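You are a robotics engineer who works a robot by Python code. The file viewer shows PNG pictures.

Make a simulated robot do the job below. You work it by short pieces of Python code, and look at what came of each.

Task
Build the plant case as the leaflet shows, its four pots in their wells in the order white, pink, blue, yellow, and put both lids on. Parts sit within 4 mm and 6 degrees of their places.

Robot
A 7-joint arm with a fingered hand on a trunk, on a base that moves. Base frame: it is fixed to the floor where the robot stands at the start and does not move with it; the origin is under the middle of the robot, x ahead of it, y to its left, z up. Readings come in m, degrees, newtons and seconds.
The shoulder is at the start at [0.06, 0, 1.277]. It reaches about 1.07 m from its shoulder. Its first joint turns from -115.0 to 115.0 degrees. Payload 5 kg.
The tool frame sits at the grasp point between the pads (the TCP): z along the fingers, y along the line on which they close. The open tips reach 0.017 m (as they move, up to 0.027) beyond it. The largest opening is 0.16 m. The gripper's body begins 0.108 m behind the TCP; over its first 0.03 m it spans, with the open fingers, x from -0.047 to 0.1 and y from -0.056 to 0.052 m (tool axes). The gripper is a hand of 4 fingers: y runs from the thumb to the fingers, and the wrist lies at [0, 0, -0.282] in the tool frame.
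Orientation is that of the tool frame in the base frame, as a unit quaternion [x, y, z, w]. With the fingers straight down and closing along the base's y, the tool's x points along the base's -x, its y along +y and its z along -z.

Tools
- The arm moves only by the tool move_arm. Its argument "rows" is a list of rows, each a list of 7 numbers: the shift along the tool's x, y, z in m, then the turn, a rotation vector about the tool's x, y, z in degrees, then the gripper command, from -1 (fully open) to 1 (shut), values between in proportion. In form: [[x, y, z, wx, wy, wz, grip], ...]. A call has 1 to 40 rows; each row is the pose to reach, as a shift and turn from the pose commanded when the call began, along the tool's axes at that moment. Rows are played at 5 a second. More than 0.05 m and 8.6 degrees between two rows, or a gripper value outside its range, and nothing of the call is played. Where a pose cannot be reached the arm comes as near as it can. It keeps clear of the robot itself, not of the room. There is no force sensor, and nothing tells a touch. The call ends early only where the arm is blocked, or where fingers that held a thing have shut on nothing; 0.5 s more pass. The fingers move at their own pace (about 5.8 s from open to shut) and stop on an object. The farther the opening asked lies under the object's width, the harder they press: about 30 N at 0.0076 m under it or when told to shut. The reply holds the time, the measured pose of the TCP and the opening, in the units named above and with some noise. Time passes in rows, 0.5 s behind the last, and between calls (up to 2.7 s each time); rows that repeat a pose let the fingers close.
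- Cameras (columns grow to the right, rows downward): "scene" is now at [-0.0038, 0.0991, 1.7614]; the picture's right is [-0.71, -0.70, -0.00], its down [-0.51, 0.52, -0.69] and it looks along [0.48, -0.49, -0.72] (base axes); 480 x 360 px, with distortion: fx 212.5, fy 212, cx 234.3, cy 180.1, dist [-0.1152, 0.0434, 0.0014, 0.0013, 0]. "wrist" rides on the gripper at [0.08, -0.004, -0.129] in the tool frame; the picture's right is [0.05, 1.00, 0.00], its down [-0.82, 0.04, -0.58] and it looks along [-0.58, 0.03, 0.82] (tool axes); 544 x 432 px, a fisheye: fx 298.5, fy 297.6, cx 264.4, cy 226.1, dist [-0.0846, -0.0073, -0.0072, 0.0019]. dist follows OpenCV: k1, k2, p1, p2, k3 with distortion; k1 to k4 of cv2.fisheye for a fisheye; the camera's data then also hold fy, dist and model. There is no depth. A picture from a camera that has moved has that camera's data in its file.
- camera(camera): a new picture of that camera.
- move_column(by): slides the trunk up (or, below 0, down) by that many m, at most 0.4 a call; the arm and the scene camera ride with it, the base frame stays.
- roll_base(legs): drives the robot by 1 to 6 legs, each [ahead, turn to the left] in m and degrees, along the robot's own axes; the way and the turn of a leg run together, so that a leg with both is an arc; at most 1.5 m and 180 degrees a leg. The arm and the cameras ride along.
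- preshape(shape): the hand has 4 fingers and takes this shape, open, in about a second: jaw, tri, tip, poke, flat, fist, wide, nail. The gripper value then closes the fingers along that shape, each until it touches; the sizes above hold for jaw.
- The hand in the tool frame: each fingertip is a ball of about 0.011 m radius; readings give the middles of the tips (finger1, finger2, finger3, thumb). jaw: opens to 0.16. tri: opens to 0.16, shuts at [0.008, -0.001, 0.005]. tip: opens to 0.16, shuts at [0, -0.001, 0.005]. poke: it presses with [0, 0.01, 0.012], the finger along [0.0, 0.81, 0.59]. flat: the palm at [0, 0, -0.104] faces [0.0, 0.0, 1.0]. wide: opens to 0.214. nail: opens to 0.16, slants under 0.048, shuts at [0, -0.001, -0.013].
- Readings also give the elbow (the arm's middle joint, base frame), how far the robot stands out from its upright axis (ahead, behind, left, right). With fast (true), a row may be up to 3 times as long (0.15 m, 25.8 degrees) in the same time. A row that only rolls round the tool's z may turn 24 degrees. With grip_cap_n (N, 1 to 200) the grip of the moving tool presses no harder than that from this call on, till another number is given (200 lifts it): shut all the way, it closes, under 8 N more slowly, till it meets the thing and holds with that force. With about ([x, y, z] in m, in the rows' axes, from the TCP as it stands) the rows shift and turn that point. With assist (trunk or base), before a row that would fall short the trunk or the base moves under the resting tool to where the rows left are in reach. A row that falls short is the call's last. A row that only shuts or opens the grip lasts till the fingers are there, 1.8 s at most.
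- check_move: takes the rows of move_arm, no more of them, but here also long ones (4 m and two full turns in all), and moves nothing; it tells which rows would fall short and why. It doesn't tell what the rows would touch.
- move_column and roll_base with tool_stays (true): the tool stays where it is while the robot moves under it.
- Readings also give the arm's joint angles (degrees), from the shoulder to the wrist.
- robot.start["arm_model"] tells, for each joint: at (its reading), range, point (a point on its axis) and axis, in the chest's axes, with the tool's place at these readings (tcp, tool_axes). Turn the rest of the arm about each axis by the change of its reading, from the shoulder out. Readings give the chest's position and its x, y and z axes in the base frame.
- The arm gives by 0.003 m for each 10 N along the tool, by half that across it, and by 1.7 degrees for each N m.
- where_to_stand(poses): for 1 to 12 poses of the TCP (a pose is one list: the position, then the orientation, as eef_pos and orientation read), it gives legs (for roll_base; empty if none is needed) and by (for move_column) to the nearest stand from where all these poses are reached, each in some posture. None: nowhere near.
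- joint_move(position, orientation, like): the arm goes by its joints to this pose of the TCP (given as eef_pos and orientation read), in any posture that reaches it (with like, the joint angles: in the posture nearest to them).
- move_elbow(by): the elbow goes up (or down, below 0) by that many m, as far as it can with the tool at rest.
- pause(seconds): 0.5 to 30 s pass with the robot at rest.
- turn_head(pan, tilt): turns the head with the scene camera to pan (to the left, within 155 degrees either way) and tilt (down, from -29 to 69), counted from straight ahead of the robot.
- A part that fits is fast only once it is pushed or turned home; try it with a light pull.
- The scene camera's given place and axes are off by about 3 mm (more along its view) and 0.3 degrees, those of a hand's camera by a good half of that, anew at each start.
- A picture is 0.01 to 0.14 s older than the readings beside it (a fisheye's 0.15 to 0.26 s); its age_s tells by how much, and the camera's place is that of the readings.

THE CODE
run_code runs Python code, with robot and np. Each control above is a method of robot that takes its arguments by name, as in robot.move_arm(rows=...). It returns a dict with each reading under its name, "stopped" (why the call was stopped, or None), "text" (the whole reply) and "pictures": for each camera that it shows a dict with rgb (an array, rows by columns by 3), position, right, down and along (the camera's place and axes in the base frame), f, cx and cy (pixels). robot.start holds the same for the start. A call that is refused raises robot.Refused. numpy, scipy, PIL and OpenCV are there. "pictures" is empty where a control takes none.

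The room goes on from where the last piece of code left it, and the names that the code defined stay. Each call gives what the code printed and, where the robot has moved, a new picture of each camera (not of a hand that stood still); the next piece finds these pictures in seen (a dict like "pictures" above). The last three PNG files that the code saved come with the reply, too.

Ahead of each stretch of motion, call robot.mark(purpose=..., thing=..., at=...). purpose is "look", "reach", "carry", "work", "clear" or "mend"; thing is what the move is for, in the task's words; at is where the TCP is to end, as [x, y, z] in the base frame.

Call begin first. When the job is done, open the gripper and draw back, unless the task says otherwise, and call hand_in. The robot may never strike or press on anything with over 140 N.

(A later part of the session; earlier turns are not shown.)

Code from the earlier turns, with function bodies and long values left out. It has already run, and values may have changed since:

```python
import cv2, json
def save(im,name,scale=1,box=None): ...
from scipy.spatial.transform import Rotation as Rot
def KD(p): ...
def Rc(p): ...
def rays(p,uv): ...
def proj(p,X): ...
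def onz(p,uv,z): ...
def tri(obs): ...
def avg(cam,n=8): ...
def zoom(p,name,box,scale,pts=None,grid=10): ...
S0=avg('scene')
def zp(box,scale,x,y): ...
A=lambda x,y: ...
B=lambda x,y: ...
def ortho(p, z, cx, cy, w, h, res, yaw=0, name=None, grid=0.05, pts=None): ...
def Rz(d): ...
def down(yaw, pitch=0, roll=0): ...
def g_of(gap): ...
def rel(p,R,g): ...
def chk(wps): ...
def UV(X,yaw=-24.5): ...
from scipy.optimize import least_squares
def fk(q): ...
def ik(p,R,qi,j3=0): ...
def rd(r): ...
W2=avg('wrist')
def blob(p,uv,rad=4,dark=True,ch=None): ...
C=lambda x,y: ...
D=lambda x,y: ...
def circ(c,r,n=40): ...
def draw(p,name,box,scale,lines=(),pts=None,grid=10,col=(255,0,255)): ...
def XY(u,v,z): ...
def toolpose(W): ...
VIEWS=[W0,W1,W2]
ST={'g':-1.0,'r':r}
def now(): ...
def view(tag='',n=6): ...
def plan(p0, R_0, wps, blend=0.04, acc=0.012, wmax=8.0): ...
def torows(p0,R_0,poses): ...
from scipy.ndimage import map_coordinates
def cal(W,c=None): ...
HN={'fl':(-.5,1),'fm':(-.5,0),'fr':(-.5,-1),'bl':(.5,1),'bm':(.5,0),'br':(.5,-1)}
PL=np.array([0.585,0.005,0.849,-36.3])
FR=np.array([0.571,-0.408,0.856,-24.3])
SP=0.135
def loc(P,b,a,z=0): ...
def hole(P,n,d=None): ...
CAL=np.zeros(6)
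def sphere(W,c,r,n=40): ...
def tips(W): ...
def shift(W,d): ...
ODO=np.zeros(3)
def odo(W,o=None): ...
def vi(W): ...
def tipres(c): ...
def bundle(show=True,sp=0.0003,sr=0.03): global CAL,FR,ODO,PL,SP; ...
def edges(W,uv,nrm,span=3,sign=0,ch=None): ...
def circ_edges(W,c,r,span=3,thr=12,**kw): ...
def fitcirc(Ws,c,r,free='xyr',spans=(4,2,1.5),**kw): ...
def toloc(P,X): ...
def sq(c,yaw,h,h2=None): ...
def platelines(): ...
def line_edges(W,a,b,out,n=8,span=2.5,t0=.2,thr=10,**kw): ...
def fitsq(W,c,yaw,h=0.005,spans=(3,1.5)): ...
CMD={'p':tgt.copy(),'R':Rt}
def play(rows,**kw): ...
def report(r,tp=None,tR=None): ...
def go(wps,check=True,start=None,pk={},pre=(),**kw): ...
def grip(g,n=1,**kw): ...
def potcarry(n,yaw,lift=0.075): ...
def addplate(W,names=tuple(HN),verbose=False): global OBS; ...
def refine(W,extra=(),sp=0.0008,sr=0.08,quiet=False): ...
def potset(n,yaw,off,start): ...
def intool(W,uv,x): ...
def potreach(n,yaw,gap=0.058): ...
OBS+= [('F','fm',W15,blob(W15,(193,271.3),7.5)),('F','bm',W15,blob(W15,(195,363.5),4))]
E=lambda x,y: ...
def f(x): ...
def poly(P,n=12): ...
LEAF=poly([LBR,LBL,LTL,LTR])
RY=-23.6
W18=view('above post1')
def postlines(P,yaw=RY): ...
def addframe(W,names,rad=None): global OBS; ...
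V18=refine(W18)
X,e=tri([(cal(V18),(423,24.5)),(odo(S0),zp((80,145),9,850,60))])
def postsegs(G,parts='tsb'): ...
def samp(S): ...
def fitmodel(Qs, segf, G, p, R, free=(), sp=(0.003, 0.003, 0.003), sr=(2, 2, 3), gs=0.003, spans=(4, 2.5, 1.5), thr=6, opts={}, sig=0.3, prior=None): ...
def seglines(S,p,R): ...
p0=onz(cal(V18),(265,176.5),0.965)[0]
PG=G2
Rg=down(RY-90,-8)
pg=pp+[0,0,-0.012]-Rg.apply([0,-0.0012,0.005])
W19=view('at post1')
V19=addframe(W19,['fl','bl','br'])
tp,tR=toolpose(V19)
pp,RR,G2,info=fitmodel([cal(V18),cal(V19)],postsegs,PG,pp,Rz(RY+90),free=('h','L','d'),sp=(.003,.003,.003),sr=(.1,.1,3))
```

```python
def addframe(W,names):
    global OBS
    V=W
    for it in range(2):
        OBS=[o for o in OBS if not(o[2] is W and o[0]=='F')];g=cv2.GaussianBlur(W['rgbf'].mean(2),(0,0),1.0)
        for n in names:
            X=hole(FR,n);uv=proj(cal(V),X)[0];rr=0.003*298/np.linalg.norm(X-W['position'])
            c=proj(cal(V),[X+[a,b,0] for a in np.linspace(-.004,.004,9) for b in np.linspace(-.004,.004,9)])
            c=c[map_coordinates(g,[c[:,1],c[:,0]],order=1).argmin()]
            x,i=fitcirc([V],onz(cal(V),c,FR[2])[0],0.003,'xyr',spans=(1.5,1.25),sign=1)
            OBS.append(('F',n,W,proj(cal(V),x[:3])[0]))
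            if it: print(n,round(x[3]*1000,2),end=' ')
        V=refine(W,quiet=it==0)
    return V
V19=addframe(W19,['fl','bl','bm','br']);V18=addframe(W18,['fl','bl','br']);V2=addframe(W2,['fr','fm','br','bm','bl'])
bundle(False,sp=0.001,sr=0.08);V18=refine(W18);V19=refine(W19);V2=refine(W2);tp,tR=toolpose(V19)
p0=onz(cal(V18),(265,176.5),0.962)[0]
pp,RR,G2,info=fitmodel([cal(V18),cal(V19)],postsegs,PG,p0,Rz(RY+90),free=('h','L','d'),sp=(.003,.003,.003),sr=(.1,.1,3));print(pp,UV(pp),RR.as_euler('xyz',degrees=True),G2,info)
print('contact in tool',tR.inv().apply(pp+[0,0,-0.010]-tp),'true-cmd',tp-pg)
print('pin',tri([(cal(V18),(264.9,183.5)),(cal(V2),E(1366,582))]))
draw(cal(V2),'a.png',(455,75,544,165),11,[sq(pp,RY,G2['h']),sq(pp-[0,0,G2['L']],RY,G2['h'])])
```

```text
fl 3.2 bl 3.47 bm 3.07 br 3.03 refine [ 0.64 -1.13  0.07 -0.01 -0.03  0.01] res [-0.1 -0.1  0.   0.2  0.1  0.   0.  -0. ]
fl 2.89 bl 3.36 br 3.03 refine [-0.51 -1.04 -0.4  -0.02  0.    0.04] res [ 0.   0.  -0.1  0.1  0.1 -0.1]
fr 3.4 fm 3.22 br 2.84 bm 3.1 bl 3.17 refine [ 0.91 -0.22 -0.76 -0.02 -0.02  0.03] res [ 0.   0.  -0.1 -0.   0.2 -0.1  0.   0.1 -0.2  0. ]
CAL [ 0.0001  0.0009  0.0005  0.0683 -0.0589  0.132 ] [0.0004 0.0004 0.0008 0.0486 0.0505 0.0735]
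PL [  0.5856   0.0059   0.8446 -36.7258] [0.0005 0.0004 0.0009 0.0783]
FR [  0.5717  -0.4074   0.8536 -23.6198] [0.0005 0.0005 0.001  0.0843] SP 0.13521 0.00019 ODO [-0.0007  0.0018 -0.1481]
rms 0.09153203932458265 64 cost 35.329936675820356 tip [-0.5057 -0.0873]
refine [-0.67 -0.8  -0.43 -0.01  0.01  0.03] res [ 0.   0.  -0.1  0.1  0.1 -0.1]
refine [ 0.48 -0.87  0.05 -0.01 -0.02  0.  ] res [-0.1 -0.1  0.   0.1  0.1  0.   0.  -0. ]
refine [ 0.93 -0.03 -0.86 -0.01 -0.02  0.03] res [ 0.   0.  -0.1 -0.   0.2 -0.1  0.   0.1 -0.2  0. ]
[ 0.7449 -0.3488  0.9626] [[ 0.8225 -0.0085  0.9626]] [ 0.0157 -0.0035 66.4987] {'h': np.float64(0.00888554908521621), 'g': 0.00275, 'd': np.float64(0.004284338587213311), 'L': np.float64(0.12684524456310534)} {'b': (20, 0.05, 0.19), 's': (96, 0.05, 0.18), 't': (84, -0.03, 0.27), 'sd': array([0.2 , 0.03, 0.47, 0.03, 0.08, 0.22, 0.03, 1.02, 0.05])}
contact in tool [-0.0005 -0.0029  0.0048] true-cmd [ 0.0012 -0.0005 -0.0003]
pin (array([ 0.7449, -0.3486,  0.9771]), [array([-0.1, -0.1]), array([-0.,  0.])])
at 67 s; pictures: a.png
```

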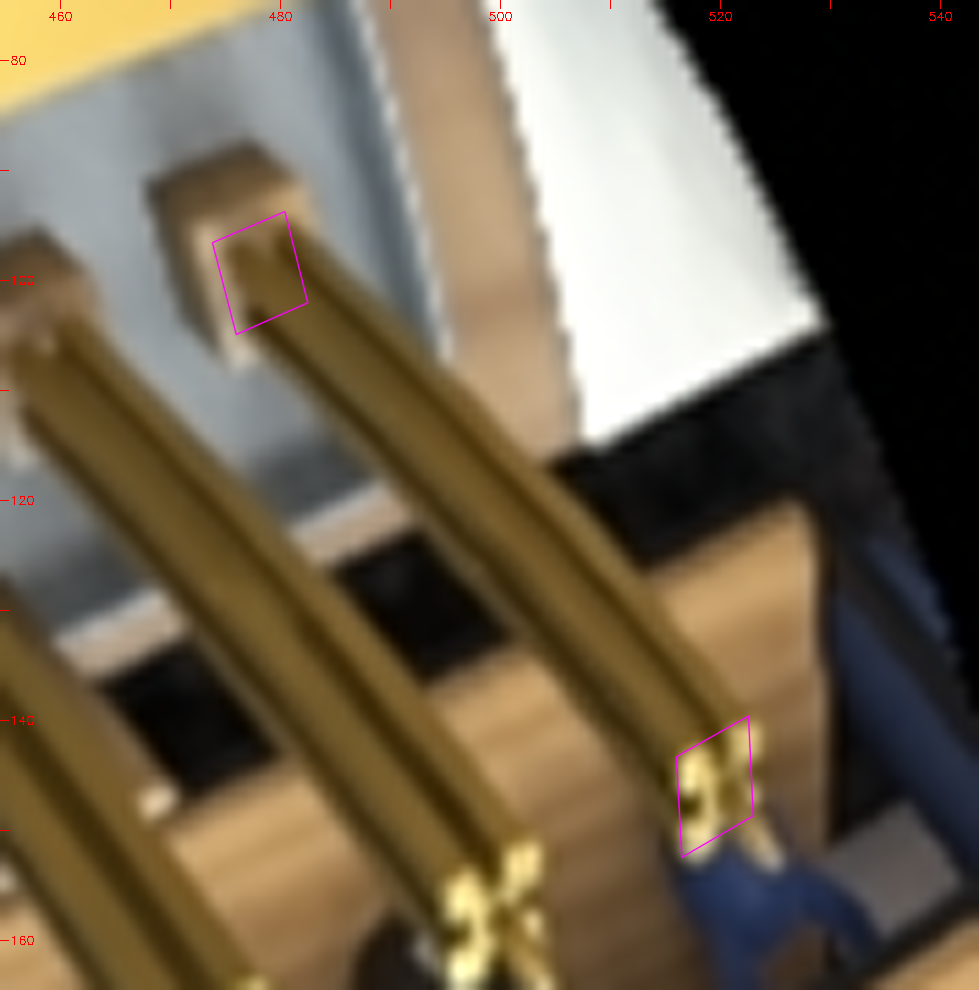

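```python
PG=dict(h=0.00885,g=0.00275,d=0.0042,L=0.1255);P1=pp.copy()
r=play([[-0.0003,-0.002,0,0,0,0,1.0]]*2+[[-0.0003,-0.002,0,0,0,0,1.0]]*3,grip_cap_n=25);report(r);print(r['fingertips'])
W20=view('post1 gripped');V20=addframe(W20,['fl','bl','bm','br']);tp,tR=toolpose(V20)
pp,RR,G2,info=fitmodel([cal(V20)],postsegs,PG,P1,Rz(RY+90),sp=(.003,.003,.0003),sr=(2,2,3));print(pp-P1,(Rz(RY+90).inv()*RR).as_rotvec(degrees=True),info)
print('contact in tool',tR.inv().apply(pp+[0,0,-0.010]-tp))
draw(cal(V20),'a.png',(200,120,330,250),8,seglines(postsegs(G2),pp,RR),tips(V20))
```

```text
t 69.4 tcp [ 0.7448 -0.3486  0.9581] gap 0.0151 cam-cmd [-1.2  0.3  0.7] eef-cmd [-0.8 -1.4  0.5] deg [ 0.08 -0.16  0.02] J [-32.  65.  -8.  57.  -1.  68. -20.] chest z 1.2778 
[[0.0306, 0.0993, 0.0015], [0.0002, 0.0157, 0.0048], [-0.0306, 0.1004, 0.0023], [-0.0005, -0.0175, 0.003]]
fl 3.2 bl 3.46 bm 3.03 br 2.91 refine [ 0.67 -1.06 -1.7   0.02 -0.07 -0.04] res [-0.  -0.1  0.   0.2  0.2 -0.  -0.1 -0.1]
[ 0.0004 -0.0011  0.0004] [ 0.4641 -0.397   1.6525] {'b': (10, -0.0, 0.09), 's': (48, 0.01, 0.16), 't': (42, -0.08, 0.11), 'sd': array([0.11, 0.04, 0.23, 0.05, 0.05, 0.3 ])}
contact in tool [-0.0009 -0.0002  0.0033]
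at 69 s; pictures: scene, wrist, a.png
```

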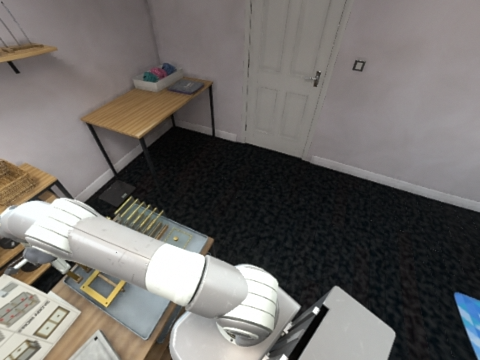

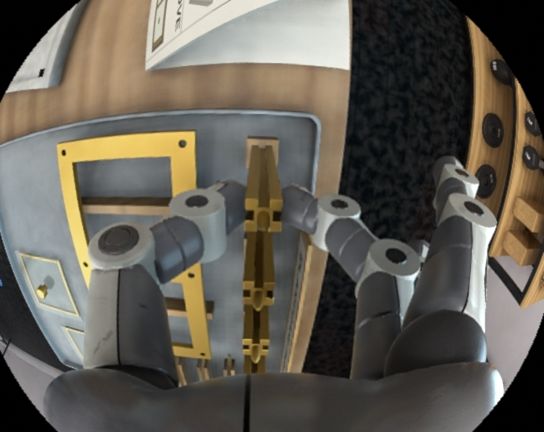

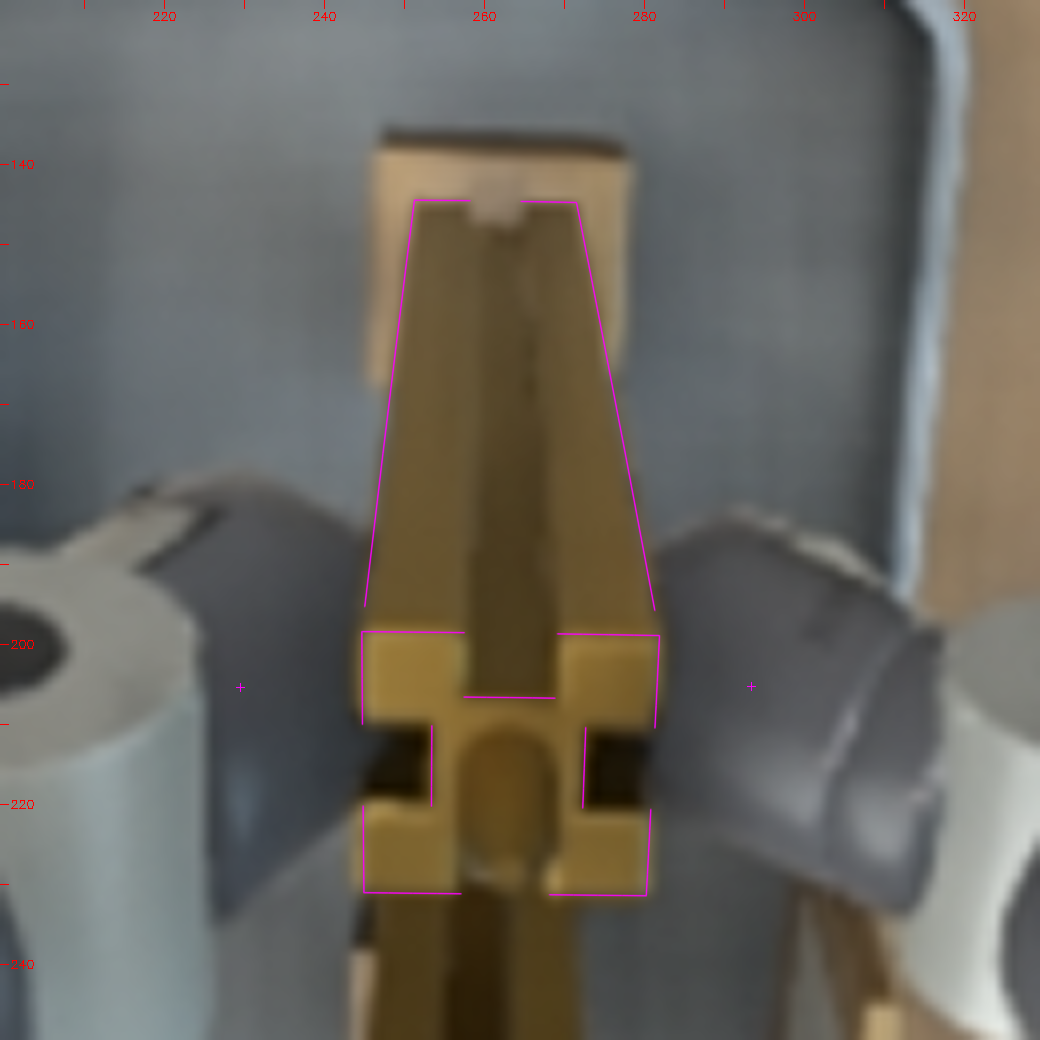

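```python
Rt=down(PL[3]-1.5,-8);ph=hole(PL,'bl')+[0,0,0.1255-0.006+0.07]
robot.mark(purpose='carry',thing='post',at=list(ph-[0,0,0.07]))
go([dict(p=CMD['p']+[0,0,0.02],v=0.008),dict(p=CMD['p']+[0,0,0.09],b=0.04),dict(p=XY(0.68,0.0,1.08),b=0.07),dict(p=np.r_[ph[:2],1.085],R=Rt),dict(p=ph)])
W21=view('post1 hover');V21=addplate(W21);tp2,tR2=toolpose(V21)
HP=tR.inv().apply(pp-tp);HR=tR.inv()*RR
pp,RR,G2,info=fitmodel([cal(V21)],postsegs,PG,tp2+tR2.apply(HP),tR2*HR,sp=(.002,.002,.0005),sr=(2,2,3));print(toloc(PL,pp),(Rz(PL[3]+180).inv()*RR).as_rotvec(degrees=True),info)
print('hand',HP,tR2.inv().apply(pp-tp2),(HR.inv()*tR2.inv()*RR).as_rotvec(degrees=True))
draw(cal(V21),'a.png',(200,100,330,240),8,seglines(postsegs(G2),pp,RR)+platelines())
```

```text
t 74.0 tcp [0.7196 0.0745 1.0355] gap 0.0150 cam-cmd [-1.1  0.7  1.3] eef-cmd [-0.6 -1.6 -0.3] deg [0.13 0.02 0.18] J [-59.  66.   8.  42. -27.  91. -60.] chest z 1.2771 
refine [ 0.41  0.17  3.91 -0.01  0.03 -0.02] res [-0.1 -0.  -0.1 -0.  -0.4 -0.1  0.1  0.3  0.2 -0.  -0.  -0.2]
holes ['fl', 'fm', 'fr', 'bl', 'bm', 'br']
[0.0668 0.1356 0.202 ] [ 2.0394 -0.2265 -1.5572] {'b': (10, 0.05, 0.43), 's': (48, 0.04, 0.23), 't': (43, -0.14, 0.22), 'sd': array([0.14, 0.04, 0.31, 0.05, 0.07, 0.28])}
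hand [ 0.0005 -0.0002 -0.0066] [ 0.0008  0.0001 -0.0072] [ 1.4206  0.1805 -1.8482]
at 74 s; pictures: scene, wrist, a.png
```

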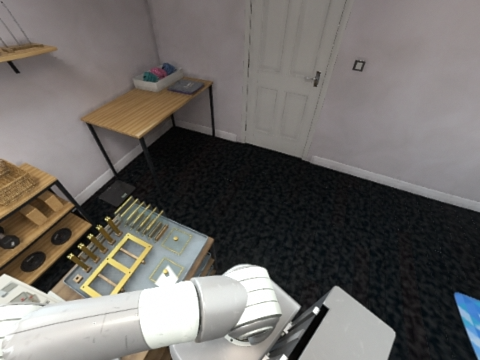

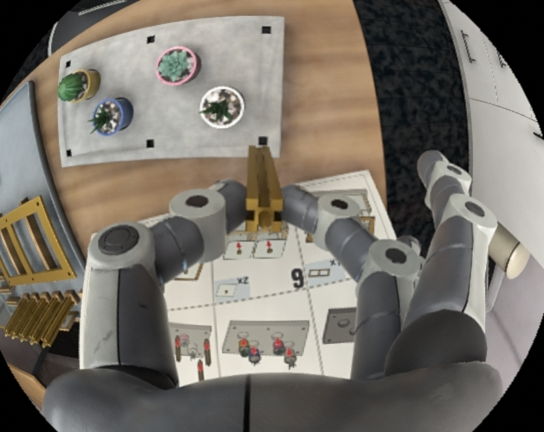

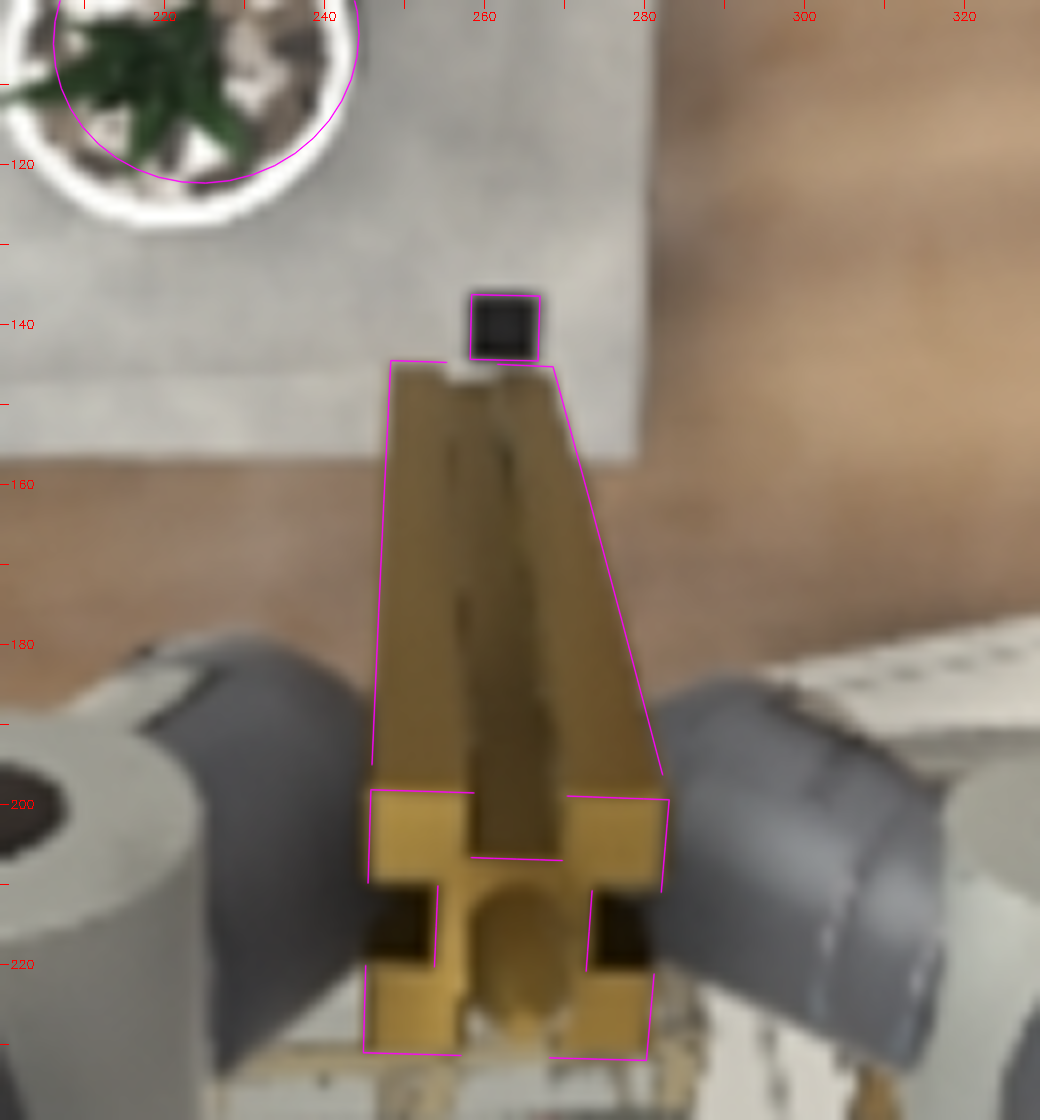

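```python
bundle(True,sp=0.001,sr=0.08)
for W in VIEWS[2:]:
    if any(o[2] is W for o in OBS):
        t=toolpose(refine(W,quiet=True))[0];print(vi(W),W.get('tag'),'cam',np.round((toolpose(W)[0]-t)*1000,1),'eef',np.round((W['r']['eef_pos']-t)*1000,1))
```

```text
CAL [ 0.      0.0009  0.0005  0.0821 -0.0422  0.1183] [0.0004 0.0004 0.0008 0.0466 0.0478 0.0696]
PL [  0.5855   0.0059   0.8447 -36.7074] [0.0005 0.0004 0.0009 0.0741]
FR [  0.5715  -0.407    0.8539 -23.5836] [0.0005 0.0005 0.0009 0.0789] SP 0.13509 0.00018 ODO [-0.0006  0.002  -0.1505]
rms 0.10054303184653794 74 cost 45.32523812795488 tip [-0.5589 -0.1274]
0 [ 0.01 -0.26 -0.04 -0.02  0.01 -0.01] F fr [-0.1  0.1] F fm [ 0.  -0.2] 
1 [-0.01  0.28 -0.6   0.11 -0.01 -0.01] F fm [ 0.1 -0.1] F bm [-0. -0.] F fl [ 0.  -0.1] P fl [0. 0.] P fm [-0.2 -0. ] P fr [-0.1 -0. ] P bl [0.  0.2] P bm [ 0.1 -0. ] P br [ 0.1 -0. ] 
2 [ 1.09  0.17 -0.82 -0.   -0.02  0.04] F fr [0. 0.] F fm [-0.1 -0. ] F br [ 0.2 -0.1] F bm [0.1 0.1] F bl [-0.2  0. ] 
3 [-0.91  0.16  1.47 -0.05 -0.02 -0.01] F fl [ 0.1 -0. ] F bl [0. 0.] F bm [-0.2  0.1] P fr [ 0.1 -0.1] P fm [-0.1 -0. ] 
4 [-0.35 -0.38 -1.25 -0.03  0.01  0.02] P fr [-0.1 -0. ] F fl [0. 0.] 
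6 [-0.79 -0.74 -0.39  0.    0.03  0.34] P fl [-0.  -0.2] P fm [0. 0.] P fr [-0.1  0.1] P br [0.3 0. ] 
8 [-0.98  0.25  0.51 -0.03  0.02  0.02] P fl [-0. -0.] P fm [ 0.  -0.1] P bl [ 0. -0.] P br [-0.   0.1] 
10 [ 0.68  0.58 -0.48  0.02 -0.   -0.02] P fl [-0.1  0.1] P fm [0.1 0. ] P fr [-0.1 -0.1] P bl [ 0. -0.] P br [ 0.1 -0. ] 
11 [ 0.21 -0.98 -1.46  0.    0.02 -0.04] P fl [-0.1  0.1] P fm [-0.1  0. ] P fr [-0.1 -0.1] P bm [ 0.2 -0.1] P br [ 0. -0.] 
12 [-1.68  0.36  2.52 -0.01  0.01 -0.03] F fl [-0. -0.] F fm [-0.1  0.1] P br [ 0.1 -0. ] 
13 [ 0.69  0.45  1.52 -0.04  0.   -0.08] P fm [-0.  -0.2] P fr [-0.1 -0.1] P bl [-0.1  0.1] P bm [0.1 0.1] P br [0.  0.1] 
14 [ 0.26 -0.23 -2.06  0.02 -0.01 -0.01] P fm [ 0.  -0.1] P bm [-0.1  0.1] P br [ 0.1 -0.1] 
15 [ 1.79  1.81  1.41  0.   -0.06  0.03] F fm [ 0.1 -0. ] F bm [-0.   0.1] 
16 [ 0.61 -0.04  0.14  0.   -0.01 -0.02] P fm [-0.  0.] P fr [ 0. -0.] 
17 [-0.69  0.69 -0.1   0.01  0.01  0.  ] P fr [ 0. -0.] 
18 [-0.92 -0.6  -0.35 -0.    0.01  0.03] F fl [0. 0.] F bl [-0.1  0.1] F br [ 0.1 -0.1] 
19 [ 0.23 -0.6   0.12 -0.01 -0.01  0.01] F fl [-0.1 -0.1] F bl [-0.   0.1] F bm [ 0.1 -0. ] F br [ 0. -0.] 
20 [ 0.47 -0.75 -1.67  0.01 -0.04 -0.03] F fl [ 0.  -0.1] F bl [0.  0.1] F bm [ 0.1 -0. ] F br [-0.1 -0.1] 
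21 [ 0.25  0.12  3.55 -0.01  0.03 -0.02] P fl [-0.1 -0.1] P fm [-0.1 -0.1] P fr [-0.3 -0.1] P bl [0.1 0.3] P bm [ 0.2 -0. ] P br [-0.  -0.2] 
2 None cam [-1.2 -0.2  0.8] eef [ 0.2 -1.2  1.8]
3 above white cam [ 0.9 -0.1 -1.5] eef [ 1.1 -1.3  0.2]
4 at white cam [0.4 0.4 1.2] eef [ 0.3 -1.3  1.7]
6 white hover cam [0.6 0.3 0.5] eef [ 0.2 -1.9  0.9]
8 white set cam [ 1.  -0.2 -0.5] eef [ 0.8 -1.7 -1.2]
10 pink hover cam [-0.7 -0.6  0.5] eef [ 0.9 -1.9  1.7]
11 pink set cam [-0.1  1.   1.5] eef [-0.6 -1.8  2.2]
12 at blue cam [ 1.7 -0.3 -2.5] eef [ 0.1 -3.1 -1.1]
13 blue hover cam [-0.6 -0.4 -1.6] eef [-0.8 -0.4 -0.1]
14 blue set cam [-0.3  0.2  2.1] eef [ 0.1 -0.8  1.2]
15 at yellow cam [-2.  -1.8 -1.4] eef [-1.4 -2.7 -1.4]
16 yellow hover cam [-0.6  0.1 -0.2] eef [ 0.  -0.2  0.6]
17 yellow set cam [ 0.7 -0.7  0.1] eef [ 1.  -0.6  0.7]
18 above post1 cam [0.9 0.6 0.4] eef [ 0.9 -1.6  1.7]
19 at post1 cam [-0.3  0.6 -0.1] eef [ 0.6 -0.7 -0.4]
20 post1 gripped cam [-0.5  0.7  1.7] eef [-0.1 -0.9  1.5]
21 post1 hover cam [-0.2 -0.1 -3.5] eef [ 0.3 -2.4 -5.2]
at 74 s; pictures: none, as the robot has not moved
```

```python
def test(sig):
    ids=sorted(set(vi(o[2]) for o in OBS));grp={i:[o for o in OBS if o[2] is VIEWS[i]] for i in ids};N=18+len(sig)
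    def f(x):
        e=[];ex=x[18:N]
        H={(k,n):loc(x[6:10] if k=='P' else x[10:14],HN[n][0]*(x[14]+ex[5]),HN[n][1]*x[14]) for k in 'PF' for n in HN}
        for j,i in enumerate(ids):
            W=shift(cal(VIEWS[i],x[:6]),x[N+6*j:N+6+6*j]);W['f']=W['f']+ex[0];W['fy']=W['fy']+ex[0]+ex[1];W['cx']=W['cx']+ex[2];W['cy']=W['cy']+ex[3];W['dist']=W['dist']+[ex[4],0,0,0]
            if i<2: W=odo(W,x[15:18])
            e+=list(((proj(W,[H[o[0],o[1]] for o in grp[i]])-[o[3] for o in grp[i]])/0.12).ravel())
        return np.r_[e,x[:3]/0.0015,x[3:6]/0.2,x[15:17]/0.01,x[17]/1,ex/sig,(x[N:].reshape(-1,6)/([.0012]*3+[.08]*3)).ravel()]
    s=least_squares(f,np.r_[CAL,PL,FR,SP,ODO,np.zeros(len(sig)+6*len(ids))],x_scale='jac');x=s.x;sd=np.sqrt(np.diag(np.linalg.inv(s.jac.T@s.jac)))
    print('cost',s.cost,'rms',s.fun[:2*len(OBS)].std()*.12,'CAL',x[:6],'PL',x[6:10],'SP',x[14],'ex',x[18:N],sd[18:N]);print(np.round(x[N:].reshape(-1,6)[:,2]*1000,1))
test(np.array([1e-6]*6));test(np.array([3,1,3,3,.01,.002]))
```

```text
cost 73.63838803596327 rms 0.07838921476562065 CAL [-0.0001  0.0013 -0.0004  0.0835 -0.0233  0.1259] PL [  0.5857   0.006    0.8453 -36.7276] SP 0.13509649668190635 ex [-0. -0.  0.  0. -0. -0.] [0. 0. 0. 0. 0. 0.]
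[ 0.  -0.7 -1.4  1.5 -1.4 -0.6  0.4 -0.6 -1.6  2.5  1.4 -2.2  1.5  0.  -0.1 -0.6  0.1 -1.9  3.7]
cost 58.72777464066135 rms 0.05990390894771777 CAL [-0.0006  0.0013 -0.0002 -0.0956  0.0328  0.0243] PL [  0.5858   0.006    0.8453 -36.7297] SP 0.13508240297501367 ex [-0.3041 -0.4858  1.0156  0.1278  0.0011 -0.0001] [0.5681 0.22   0.2293 0.2769 0.0011 0.0001]
[ 0.  -0.9 -0.9  1.7 -1.2 -0.6  0.3 -0.6 -1.6  2.6  1.5 -2.3  1.6  0.  -0.1 -0.8 -0.  -2.   3.3]
at 74 s; pictures: none, as the robot has not moved
```

```python
def settle(s=0.5):
    r=robot.pause(seconds=s);ST['r']=r;report(r)
settle()
W22=view('post1 hover rest');V22=addplate(W22)
```

```text
t 74.5 tcp [0.7194 0.0748 1.036 ] gap 0.0150 cam-cmd [-1.2  1.   1.9] eef-cmd [-0.9  0.4  1.2] deg [ 0.18 -0.03  0.14] J [-59.  66.   8.  42. -27.  91. -60.] chest z 1.2771 
refine [ 0.68 -0.5  -1.1   0.04 -0.08 -0.07] res [-0.  -0.1 -0.1 -0.1  0.2 -0.2 -0.3  0.3  0.2  0.   0.1  0.1]
holes ['fl', 'fm', 'fr', 'bl', 'bm', 'br']
at 75 s; pictures: scene, wrist
```

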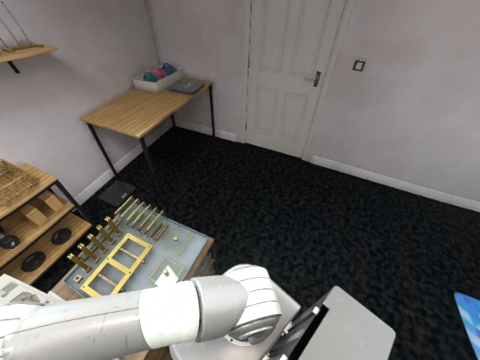

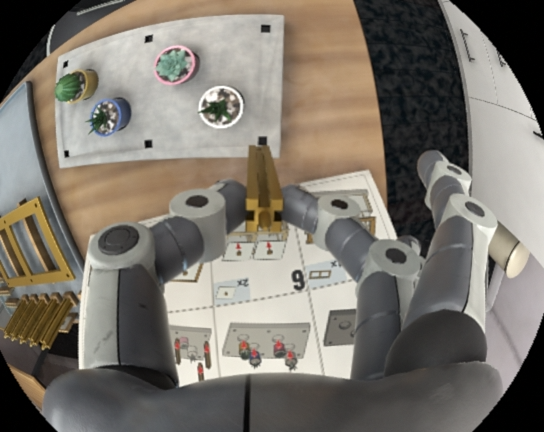

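```python
REST={0,1,2,5,11,14,17,20,22}
def view(tag='',n=6,rest=True):
    W=avg('wrist',n);W['r']=ST['r'];W['tag']=tag;W['cmd']=(CMD['p'].copy(),CMD['R']);VIEWS.append(W)
    if rest: REST.add(len(VIEWS)-1)
    return W
def bundle(show=True):
    global CAL,PL,FR,SP,ODO
    ids=sorted(set(vi(o[2]) for o in OBS));grp={i:[o for o in OBS if o[2] is VIEWS[i]] for i in ids}
    SG=np.array([[.0007]*3+[.08]*3 if i in REST else [.0015,.0015,.005,.15,.15,.15] for i in ids])
    def f(x):
        e=[];H={(k,n):hole(x[6:10] if k=='P' else x[10:14],n,x[14]) for k in 'PF' for n in HN}
        for j,i in enumerate(ids):
            W=shift(cal(VIEWS[i],x[:6]),x[18+6*j:24+6*j])
            if i<2: W=odo(W,x[15:18])
            e+=list(((proj(W,[H[o[0],o[1]] for o in grp[i]])-[o[3] for o in grp[i]])/0.2).ravel())
        return np.r_[e,tipres(x[:6]),x[:3]/0.0015,x[3:6]/0.2,x[15:17]/0.01,x[17]/1,(x[18:].reshape(-1,6)/SG).ravel()]
    s=least_squares(f,np.r_[CAL,PL,FR,SP,ODO,np.zeros(6*len(ids))],x_scale='jac',loss='soft_l1',f_scale=2)
    x=s.x;CAL,PL,FR,SP,ODO=x[:6],x[6:10],x[10:14],x[14],x[15:18];sd=np.sqrt(np.diag(np.linalg.inv(s.jac.T@s.jac)))
    print('CAL',CAL,sd[:6]);print('PL',PL,sd[6:10]);print('FR',FR,sd[10:14],'SP',round(SP,5),round(sd[14],5),'ODO',ODO,'cost',s.cost)
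    if show:
        for j,i in enumerate(ids):
            if i in REST: print(i,np.round(x[18+6*j:24+6*j]*([1000]*3+[1]*3),2))
bundle()
def refine(W,extra=(),quiet=False):
    ob=[(hole(PL if o[0]=='P' else FR,o[1]),o[3]) for o in OBS if o[2] is W]+list(extra);Q=cal(W)
    if not ob: return W
    SG=np.array([.0008]*3+[.08]*3 if vi(W) in REST else [.0015,.0015,.005,.15,.15,.15])
    s=least_squares(lambda d:np.r_[((proj(shift(Q,d),[o[0] for o in ob])-[o[1] for o in ob])/.2).ravel(),d/SG],np.zeros(6),x_scale=SG,loss='soft_l1',f_scale=2)
    if not quiet: print('refine',np.round(s.x*([1000]*3+[1]*3),2),'res %.2f'%np.abs(s.fun[:-6]*.2).max())
    return shift(W,s.x)
V18=refine(W18);V19=refine(W19);V2=refine(W2)
P1,RR,G2,info=fitmodel([cal(V18),cal(V19)],postsegs,PG,P1,Rz(RY+90),free=('h','L','d'),sp=(.003,.003,.003),sr=(.1,.1,3));print(P1,G2,info)
print('pin',tri([(cal(V18),(264.9,183.5)),(cal(V2),E(1366,582))]))
V22=refine(W22);tp,tR=toolpose(V22)
pp,RR,G2,info=fitmodel([cal(V22)],postsegs,PG,tp+tR.apply(HP),tR*HR,sp=(.002,.002,.0005),sr=(2,2,3));print(toloc(PL,pp),(Rz(PL[3]+180).inv()*RR).as_rotvec(degrees=True),info)
HP=tR.inv().apply(pp-tp);HR=tR.inv()*RR
def toolfor(p,R): 
    Rt=R*HR.inv();return p-Rt.apply(HP),Rt
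def go(wps,check=True,start=None,pk={},pre=(),hold=0,**kw):
    p0,R_0=(CMD['p'],CMD['R']) if start is None else start
    pre=list(pre);g0=ST['g']
    if pre: ST['g']=pre[-1][2]
    poses=pre+plan(*(pre[-1][:2] if pre else (p0,R_0)),wps,**pk);ST['g']=g0;poses+=poses[-1:]*hold
    if check and len(poses)>8:
        t=robot.check_move(rows=torows(p0,R_0,poses if len(poses)<=40 else poses[::2]+poses[-1:]))['text']
        if 'would fall short' in t: print(t);raise RuntimeError('short')
    if start is not None: CMD['p'],CMD['R']=np.array(start[0]),start[1]
    while poses:
        part,poses=poses[:40],poses[40:]
        r=play(torows(p0,R_0,part),**kw);p0,R_0,_=part[-1]
        if r['stopped']: break
    report(r)
    if r['stopped']: raise RuntimeError(r['stopped'])
    return r
pt,Rt=toolfor(hole(PL,'bl')+[0,0,PG['L']+0.021],Rz(PL[3]+180))
go([dict(p=pt+[0,0,0.012],R=Rt,v=0.02,b=0.006),dict(p=pt,v=0.008)],start=(tp,tR),hold=2)
W23=view('post1 low');V23=addplate(W23);tp,tR=toolpose(V23)
pp,RR,G2,info=fitmodel([cal(V23)],postsegs,PG,tp+tR.apply(HP),tR*HR,sp=(.002,.002,.0003),sr=(2,2,3));print(toloc(PL,pp),toloc(PL,pp+RR.apply([0,0,-0.139])),(Rz(PL[3]+180).inv()*RR).as_rotvec(degrees=True),info)
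draw(cal(V23),'a.png',(235,125,295,165),16,seglines(postsegs(G2),pp,RR)+platelines());zoom(W23,'b.png',(235,125,295,165),16)
```

```text
CAL [-0.0001  0.0009  0.0006  0.04   -0.0319  0.1383] [0.0004 0.0003 0.0008 0.0459 0.0463 0.0644]
PL [  0.5854   0.006    0.846  -36.6996] [0.0004 0.0004 0.0009 0.0691]
FR [  0.5714  -0.4068   0.8552 -23.6038] [0.0005 0.0005 0.0009 0.0736] SP 0.13502 0.00016 ODO [-0.0006  0.0022 -0.1079] cost 32.22449059142336
0 [ 0.15 -0.13  0.22 -0.02 -0.04 -0.01]
1 [-0.15  0.15  0.54  0.06 -0.03 -0.04]
2 [ 0.72  0.26 -0.12  0.   -0.04  0.05]
11 [ 0.   -0.83 -0.07 -0.03  0.04 -0.02]
14 [ 0.05  0.02 -0.66  0.02 -0.01  0.01]
17 [-0.64  0.7  -0.09  0.02  0.02  0.  ]
20 [ 0.2  -0.57 -0.4   0.01 -0.03 -0.03]
22 [ 0.47 -0.4   0.05  0.01 -0.05 -0.04]
refine [-1.24 -0.37  0.76 -0.    0.04  0.06] res 0.06
refine [-0.04 -0.55  1.67  0.02 -0.02  0.  ] res 0.11
refine [ 0.77  0.29 -0.13 -0.   -0.04  0.05] res 0.19
[ 0.7445 -0.3483  0.9646] {'h': np.float64(0.008839785160088919), 'g': 0.00275, 'd': np.float64(0.004205424013159712), 'L': np.float64(0.12694373099888687)} {'b': (20, 0.05, 0.18), 's': (96, 0.03, 0.19), 't': (84, 0.0, 0.22), 'sd': array([0.19, 0.03, 0.47, 0.03, 0.08, 0.22, 0.03, 1.03, 0.05])}
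pin (array([ 0.7443, -0.3482,  0.9784]), [array([-0., -0.]), array([-0.,  0.])])
refine [ 0.51 -0.43  0.05  0.02 -0.05 -0.05] res 0.28
[0.0677 0.1355 0.1966] [ 1.8088 -0.3885 -0.7803] {'b': (10, 0.04, 0.14), 's': (48, 0.01, 0.24), 't': (44, -0.0, 0.44), 'sd': array([0.15, 0.04, 0.33, 0.05, 0.06, 0.31])}
t 76.0 tcp [0.7182 0.0724 0.9847] gap 0.0150 cam-cmd [-1.5 -1.8 -1.3] eef-cmd [-0.8 -1.2 -1.1] deg [-0.12  0.24 -0.4 ] J [-58.  68.   9.  46. -24.  82. -57.] chest z 1.2771 
refine [ 0.95  0.92  0.57  0.03 -0.03  0.01] res 0.19
holes ['fl', 'fm', 'fr', 'bm', 'br']
[0.0676 0.134  0.146 ] [0.0673 0.1333 0.007 ] [ 0.3044 -0.146  -1.1076] {'b': (10, -0.02, 0.23), 's': (48, -0.12, 0.23), 't': (44, -0.06, 0.29), 'sd': array([0.12, 0.04, 0.23, 0.05, 0.06, 0.28])}
at 76 s; pictures: scene, wrist, a.png, b.png
```

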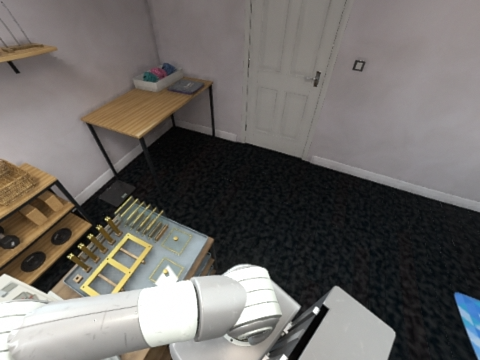

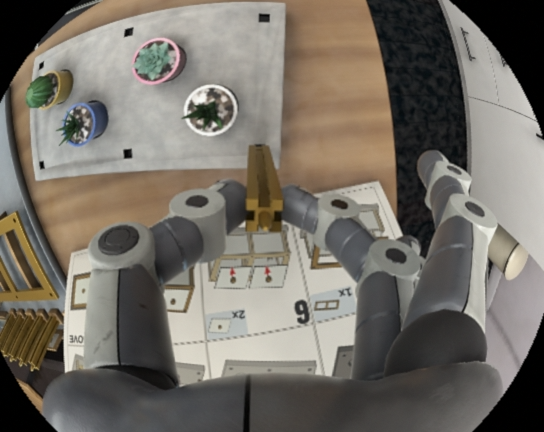

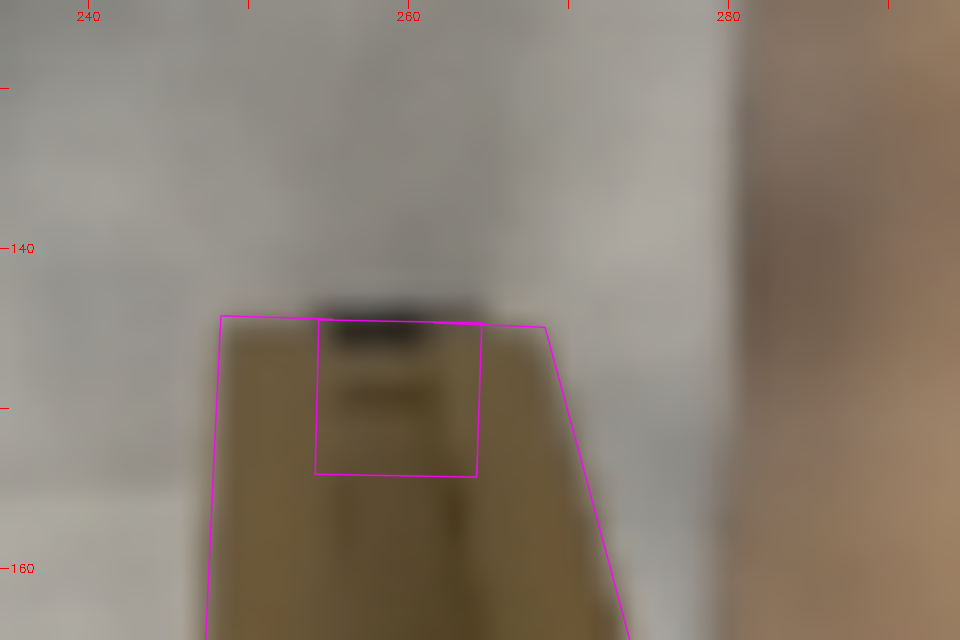

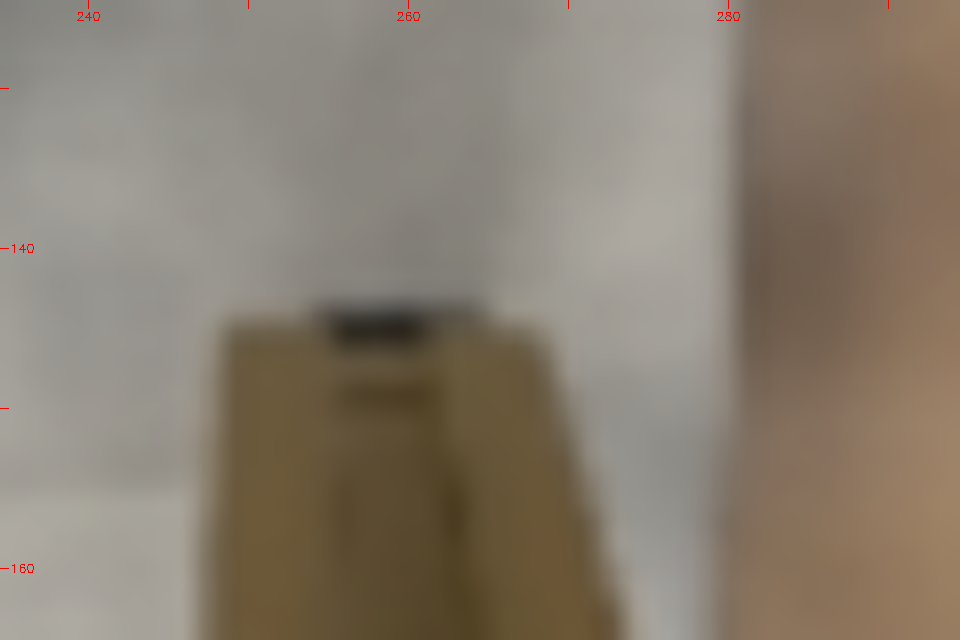

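```python
def postmeas(n,tag,show=True):
    global HP,HR
    W=view(tag);V=addplate(W,[k for k in HN if k not in DONE]);tp,tR=toolpose(V)
    pp,RR,G2,info=fitmodel([cal(V)],postsegs,PG,tp+tR.apply(HP),tR*HR,sp=(.002,.002,.0003),sr=(2,2,3))
    HP=tR.inv().apply(pp-tp);HR=tR.inv()*RR;h=toloc(PL,hole(PL,n))
    rv=(Rz(PL[3]).inv()*RR);yaw=(rv.as_euler('ZYX',degrees=True)[0]+45)%90-45
    print('top',np.round((toloc(PL,pp)-h)*1000,1),'peg tip',np.round((toloc(PL,pp+RR.apply([0,0,-PG['L']-0.013]))-h)*1000,1),'yaw %.1f'%yaw,'HP',np.round(HP*1000,1),{k:v for k,v in info.items() if k!='sd'})
    if show: draw(cal(V),'a.png',(215,120,315,245),8,seglines(postsegs(G2),pp,RR)+platelines());zoom(W,'b.png',(235,125,295,175),14)
    return (tp,tR),pp,RR
DONE=[]
HP=tR.inv().apply(pp-tp);HR=tR.inv()*RR
pt,Rt=toolfor(hole(PL,'bl')+[0,0,PG['L']+0.016],Rz(PL[3]+180))
go([dict(p=pt,R=Rt,v=0.004)],start=(tp,tR),hold=2)
st,pp,RR=postmeas('bl','post1 mouth')
```

```text
t 76.9 tcp [0.7201 0.0738 0.9785] gap 0.0150 cam-cmd [ 0.3 -0.5 -2.3] eef-cmd [ 0.8 -1.2 -0. ] deg [-0.23 -0.24  0.39] J [-58.  68.   9.  46. -25.  81. -58.] chest z 1.2771 
refine [0.69 0.53 2.31 0.01 0.03 0.06] res 0.21
holes ['fl', 'fm', 'fr', 'bm', 'br']
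top [  0.6   0.7 141.4] peg tip [1.1 0.6 2.9] yaw 0.7 HP [ 0.5  0.2 -6.7] {'b': (10, 0.12, 0.22), 's': (48, -0.02, 0.25), 't': (44, 0.0, 0.37)}
at 77 s; pictures: scene, wrist, a.png, b.png
```

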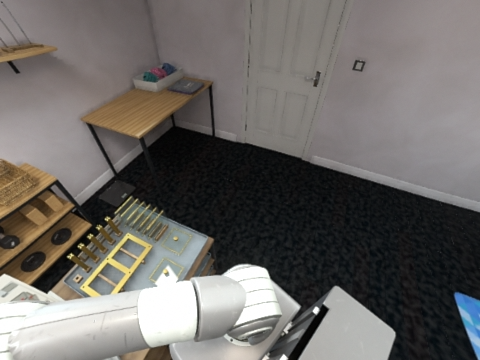

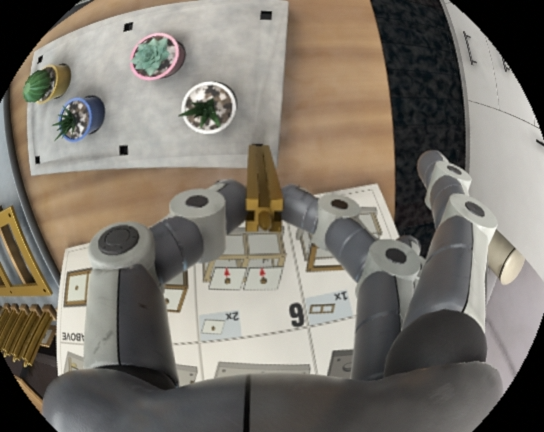

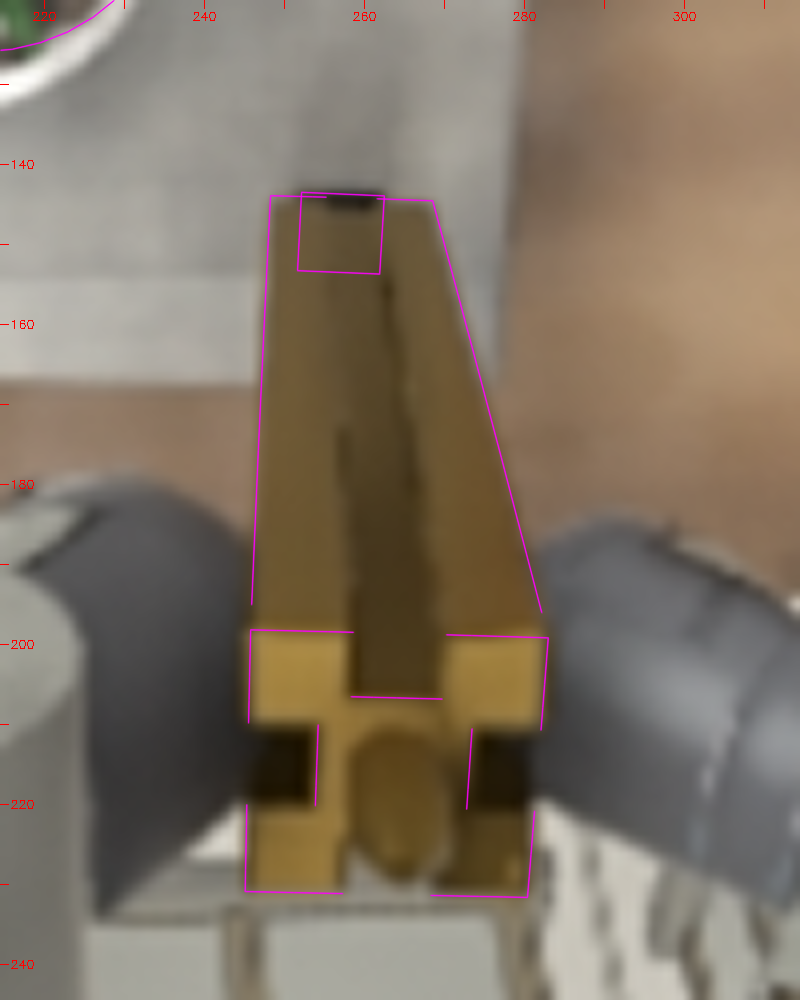

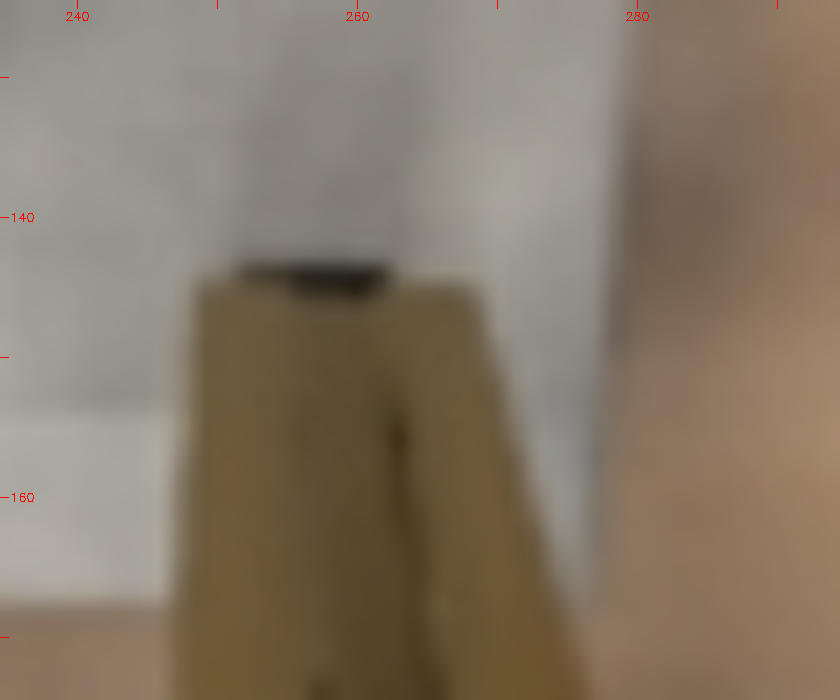

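```python
d=Rz(PL[3]).apply([-0.001,-0.0007,0])
go([dict(p=st[0]+d+[0,0,-0.001],v=0.002,b=0.0005),dict(p=st[0]+d+[0,0,-0.009],v=0.003)],start=st,hold=2)
st,pp,RR=postmeas('bl','post1 half')
```

```text
t 78.2 tcp [0.7192 0.0744 0.9706] gap 0.0150 cam-cmd [-0.4 -0.  -1.2] eef-cmd [ 1.  -1.6 -0.2] deg [-0.04  0.06 -0.06] J [-58.  69.   9.  46. -24.  80. -58.] chest z 1.2771 
refine [ 0.63  0.97  1.48  0.01  0.   -0.02] res 0.11
holes ['fl', 'fm', 'fr', 'bm']
top [ -0.8   1.  132.8] peg tip [-0.1 -0.  -5.7] yaw 0.9 HP [ 0.5  0.3 -6.7] {'b': (10, 0.07, 0.12), 's': (48, -0.18, 0.27), 't': (44, 0.12, 0.36)}
at 78 s; pictures: scene, wrist, a.png, b.png
```

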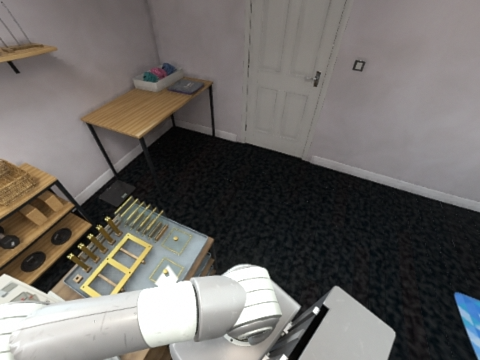

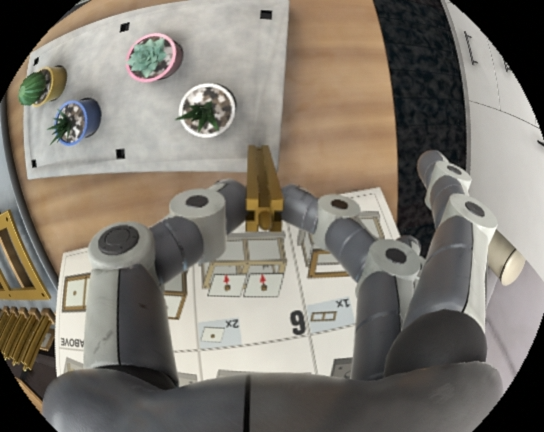

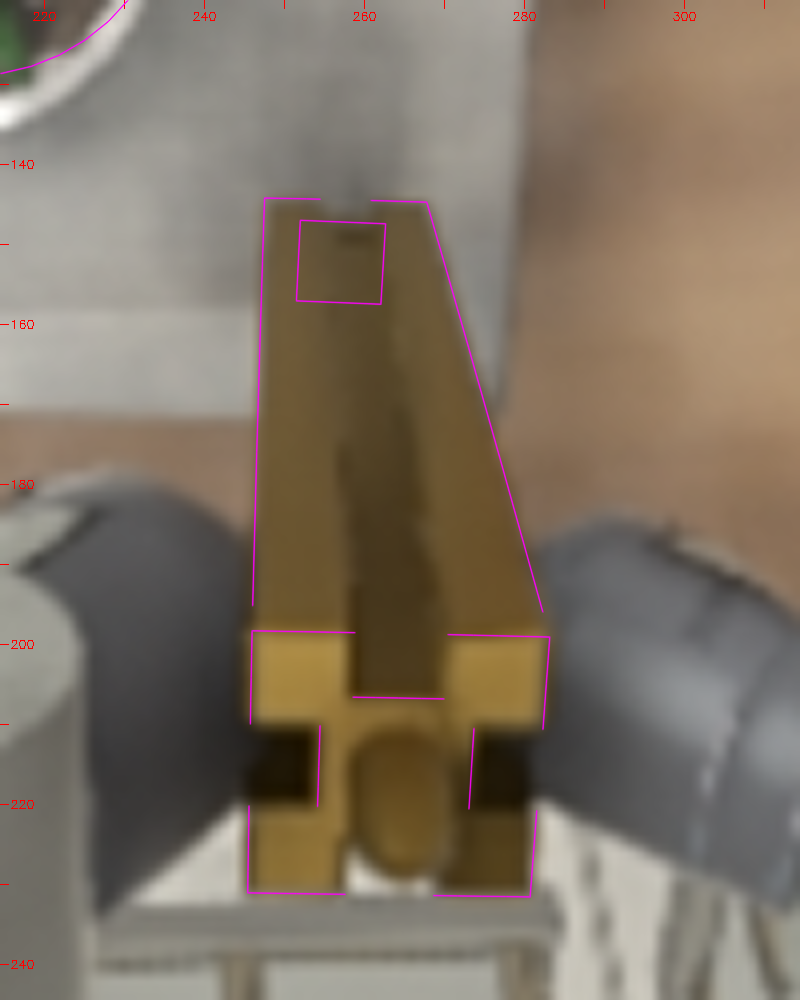

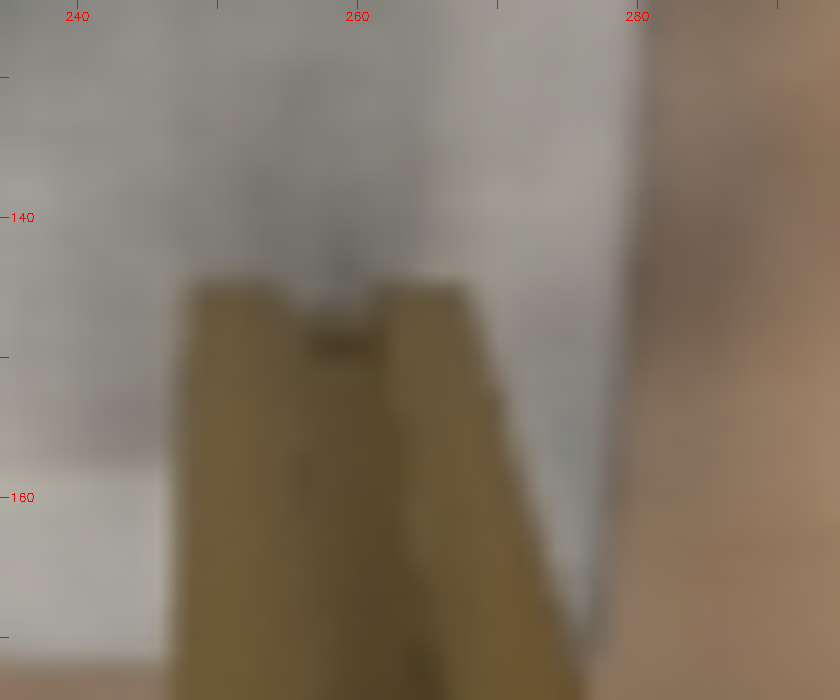

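```python
d=hole(PL,'bl')+[0,0,PG['L']-0.007]-pp
robot.mark(purpose='work',thing='post',at=list(st[0]+d))
go([dict(p=st[0]+d,v=0.004)],start=st,hold=2)
st,pp,RR=postmeas('bl','post1 pressed');print('overtravel',np.round((st[0]-CMD['p'])*1000,1))
```

```text
t 79.5 tcp [0.7199 0.0735 0.9627] gap 0.0151 cam-cmd [ 0.1 -0.5  5. ] eef-cmd [ 0.4 -1.4  4.6] deg [ 0.19 -0.16 -0.1 ] J [-58.  70.  10.  46. -24.  79. -58.] chest z 1.2771 
refine [ 0.69 -0.05  0.2   0.02 -0.02  0.07] res 0.12
holes ['fl', 'fm', 'bm', 'br']
top [  1.1   0.3 124.4] peg tip [  0.4   0.2 -14.1] yaw 2.2 HP [ 0.4  0.6 -7.4] {'b': (10, 0.04, 0.04), 's': (48, -0.27, 0.31), 't': (40, -0.11, 0.18)}
overtravel [ 0.8 -0.5  5.2]
at 80 s; pictures: scene, wrist, a.png, b.png
```

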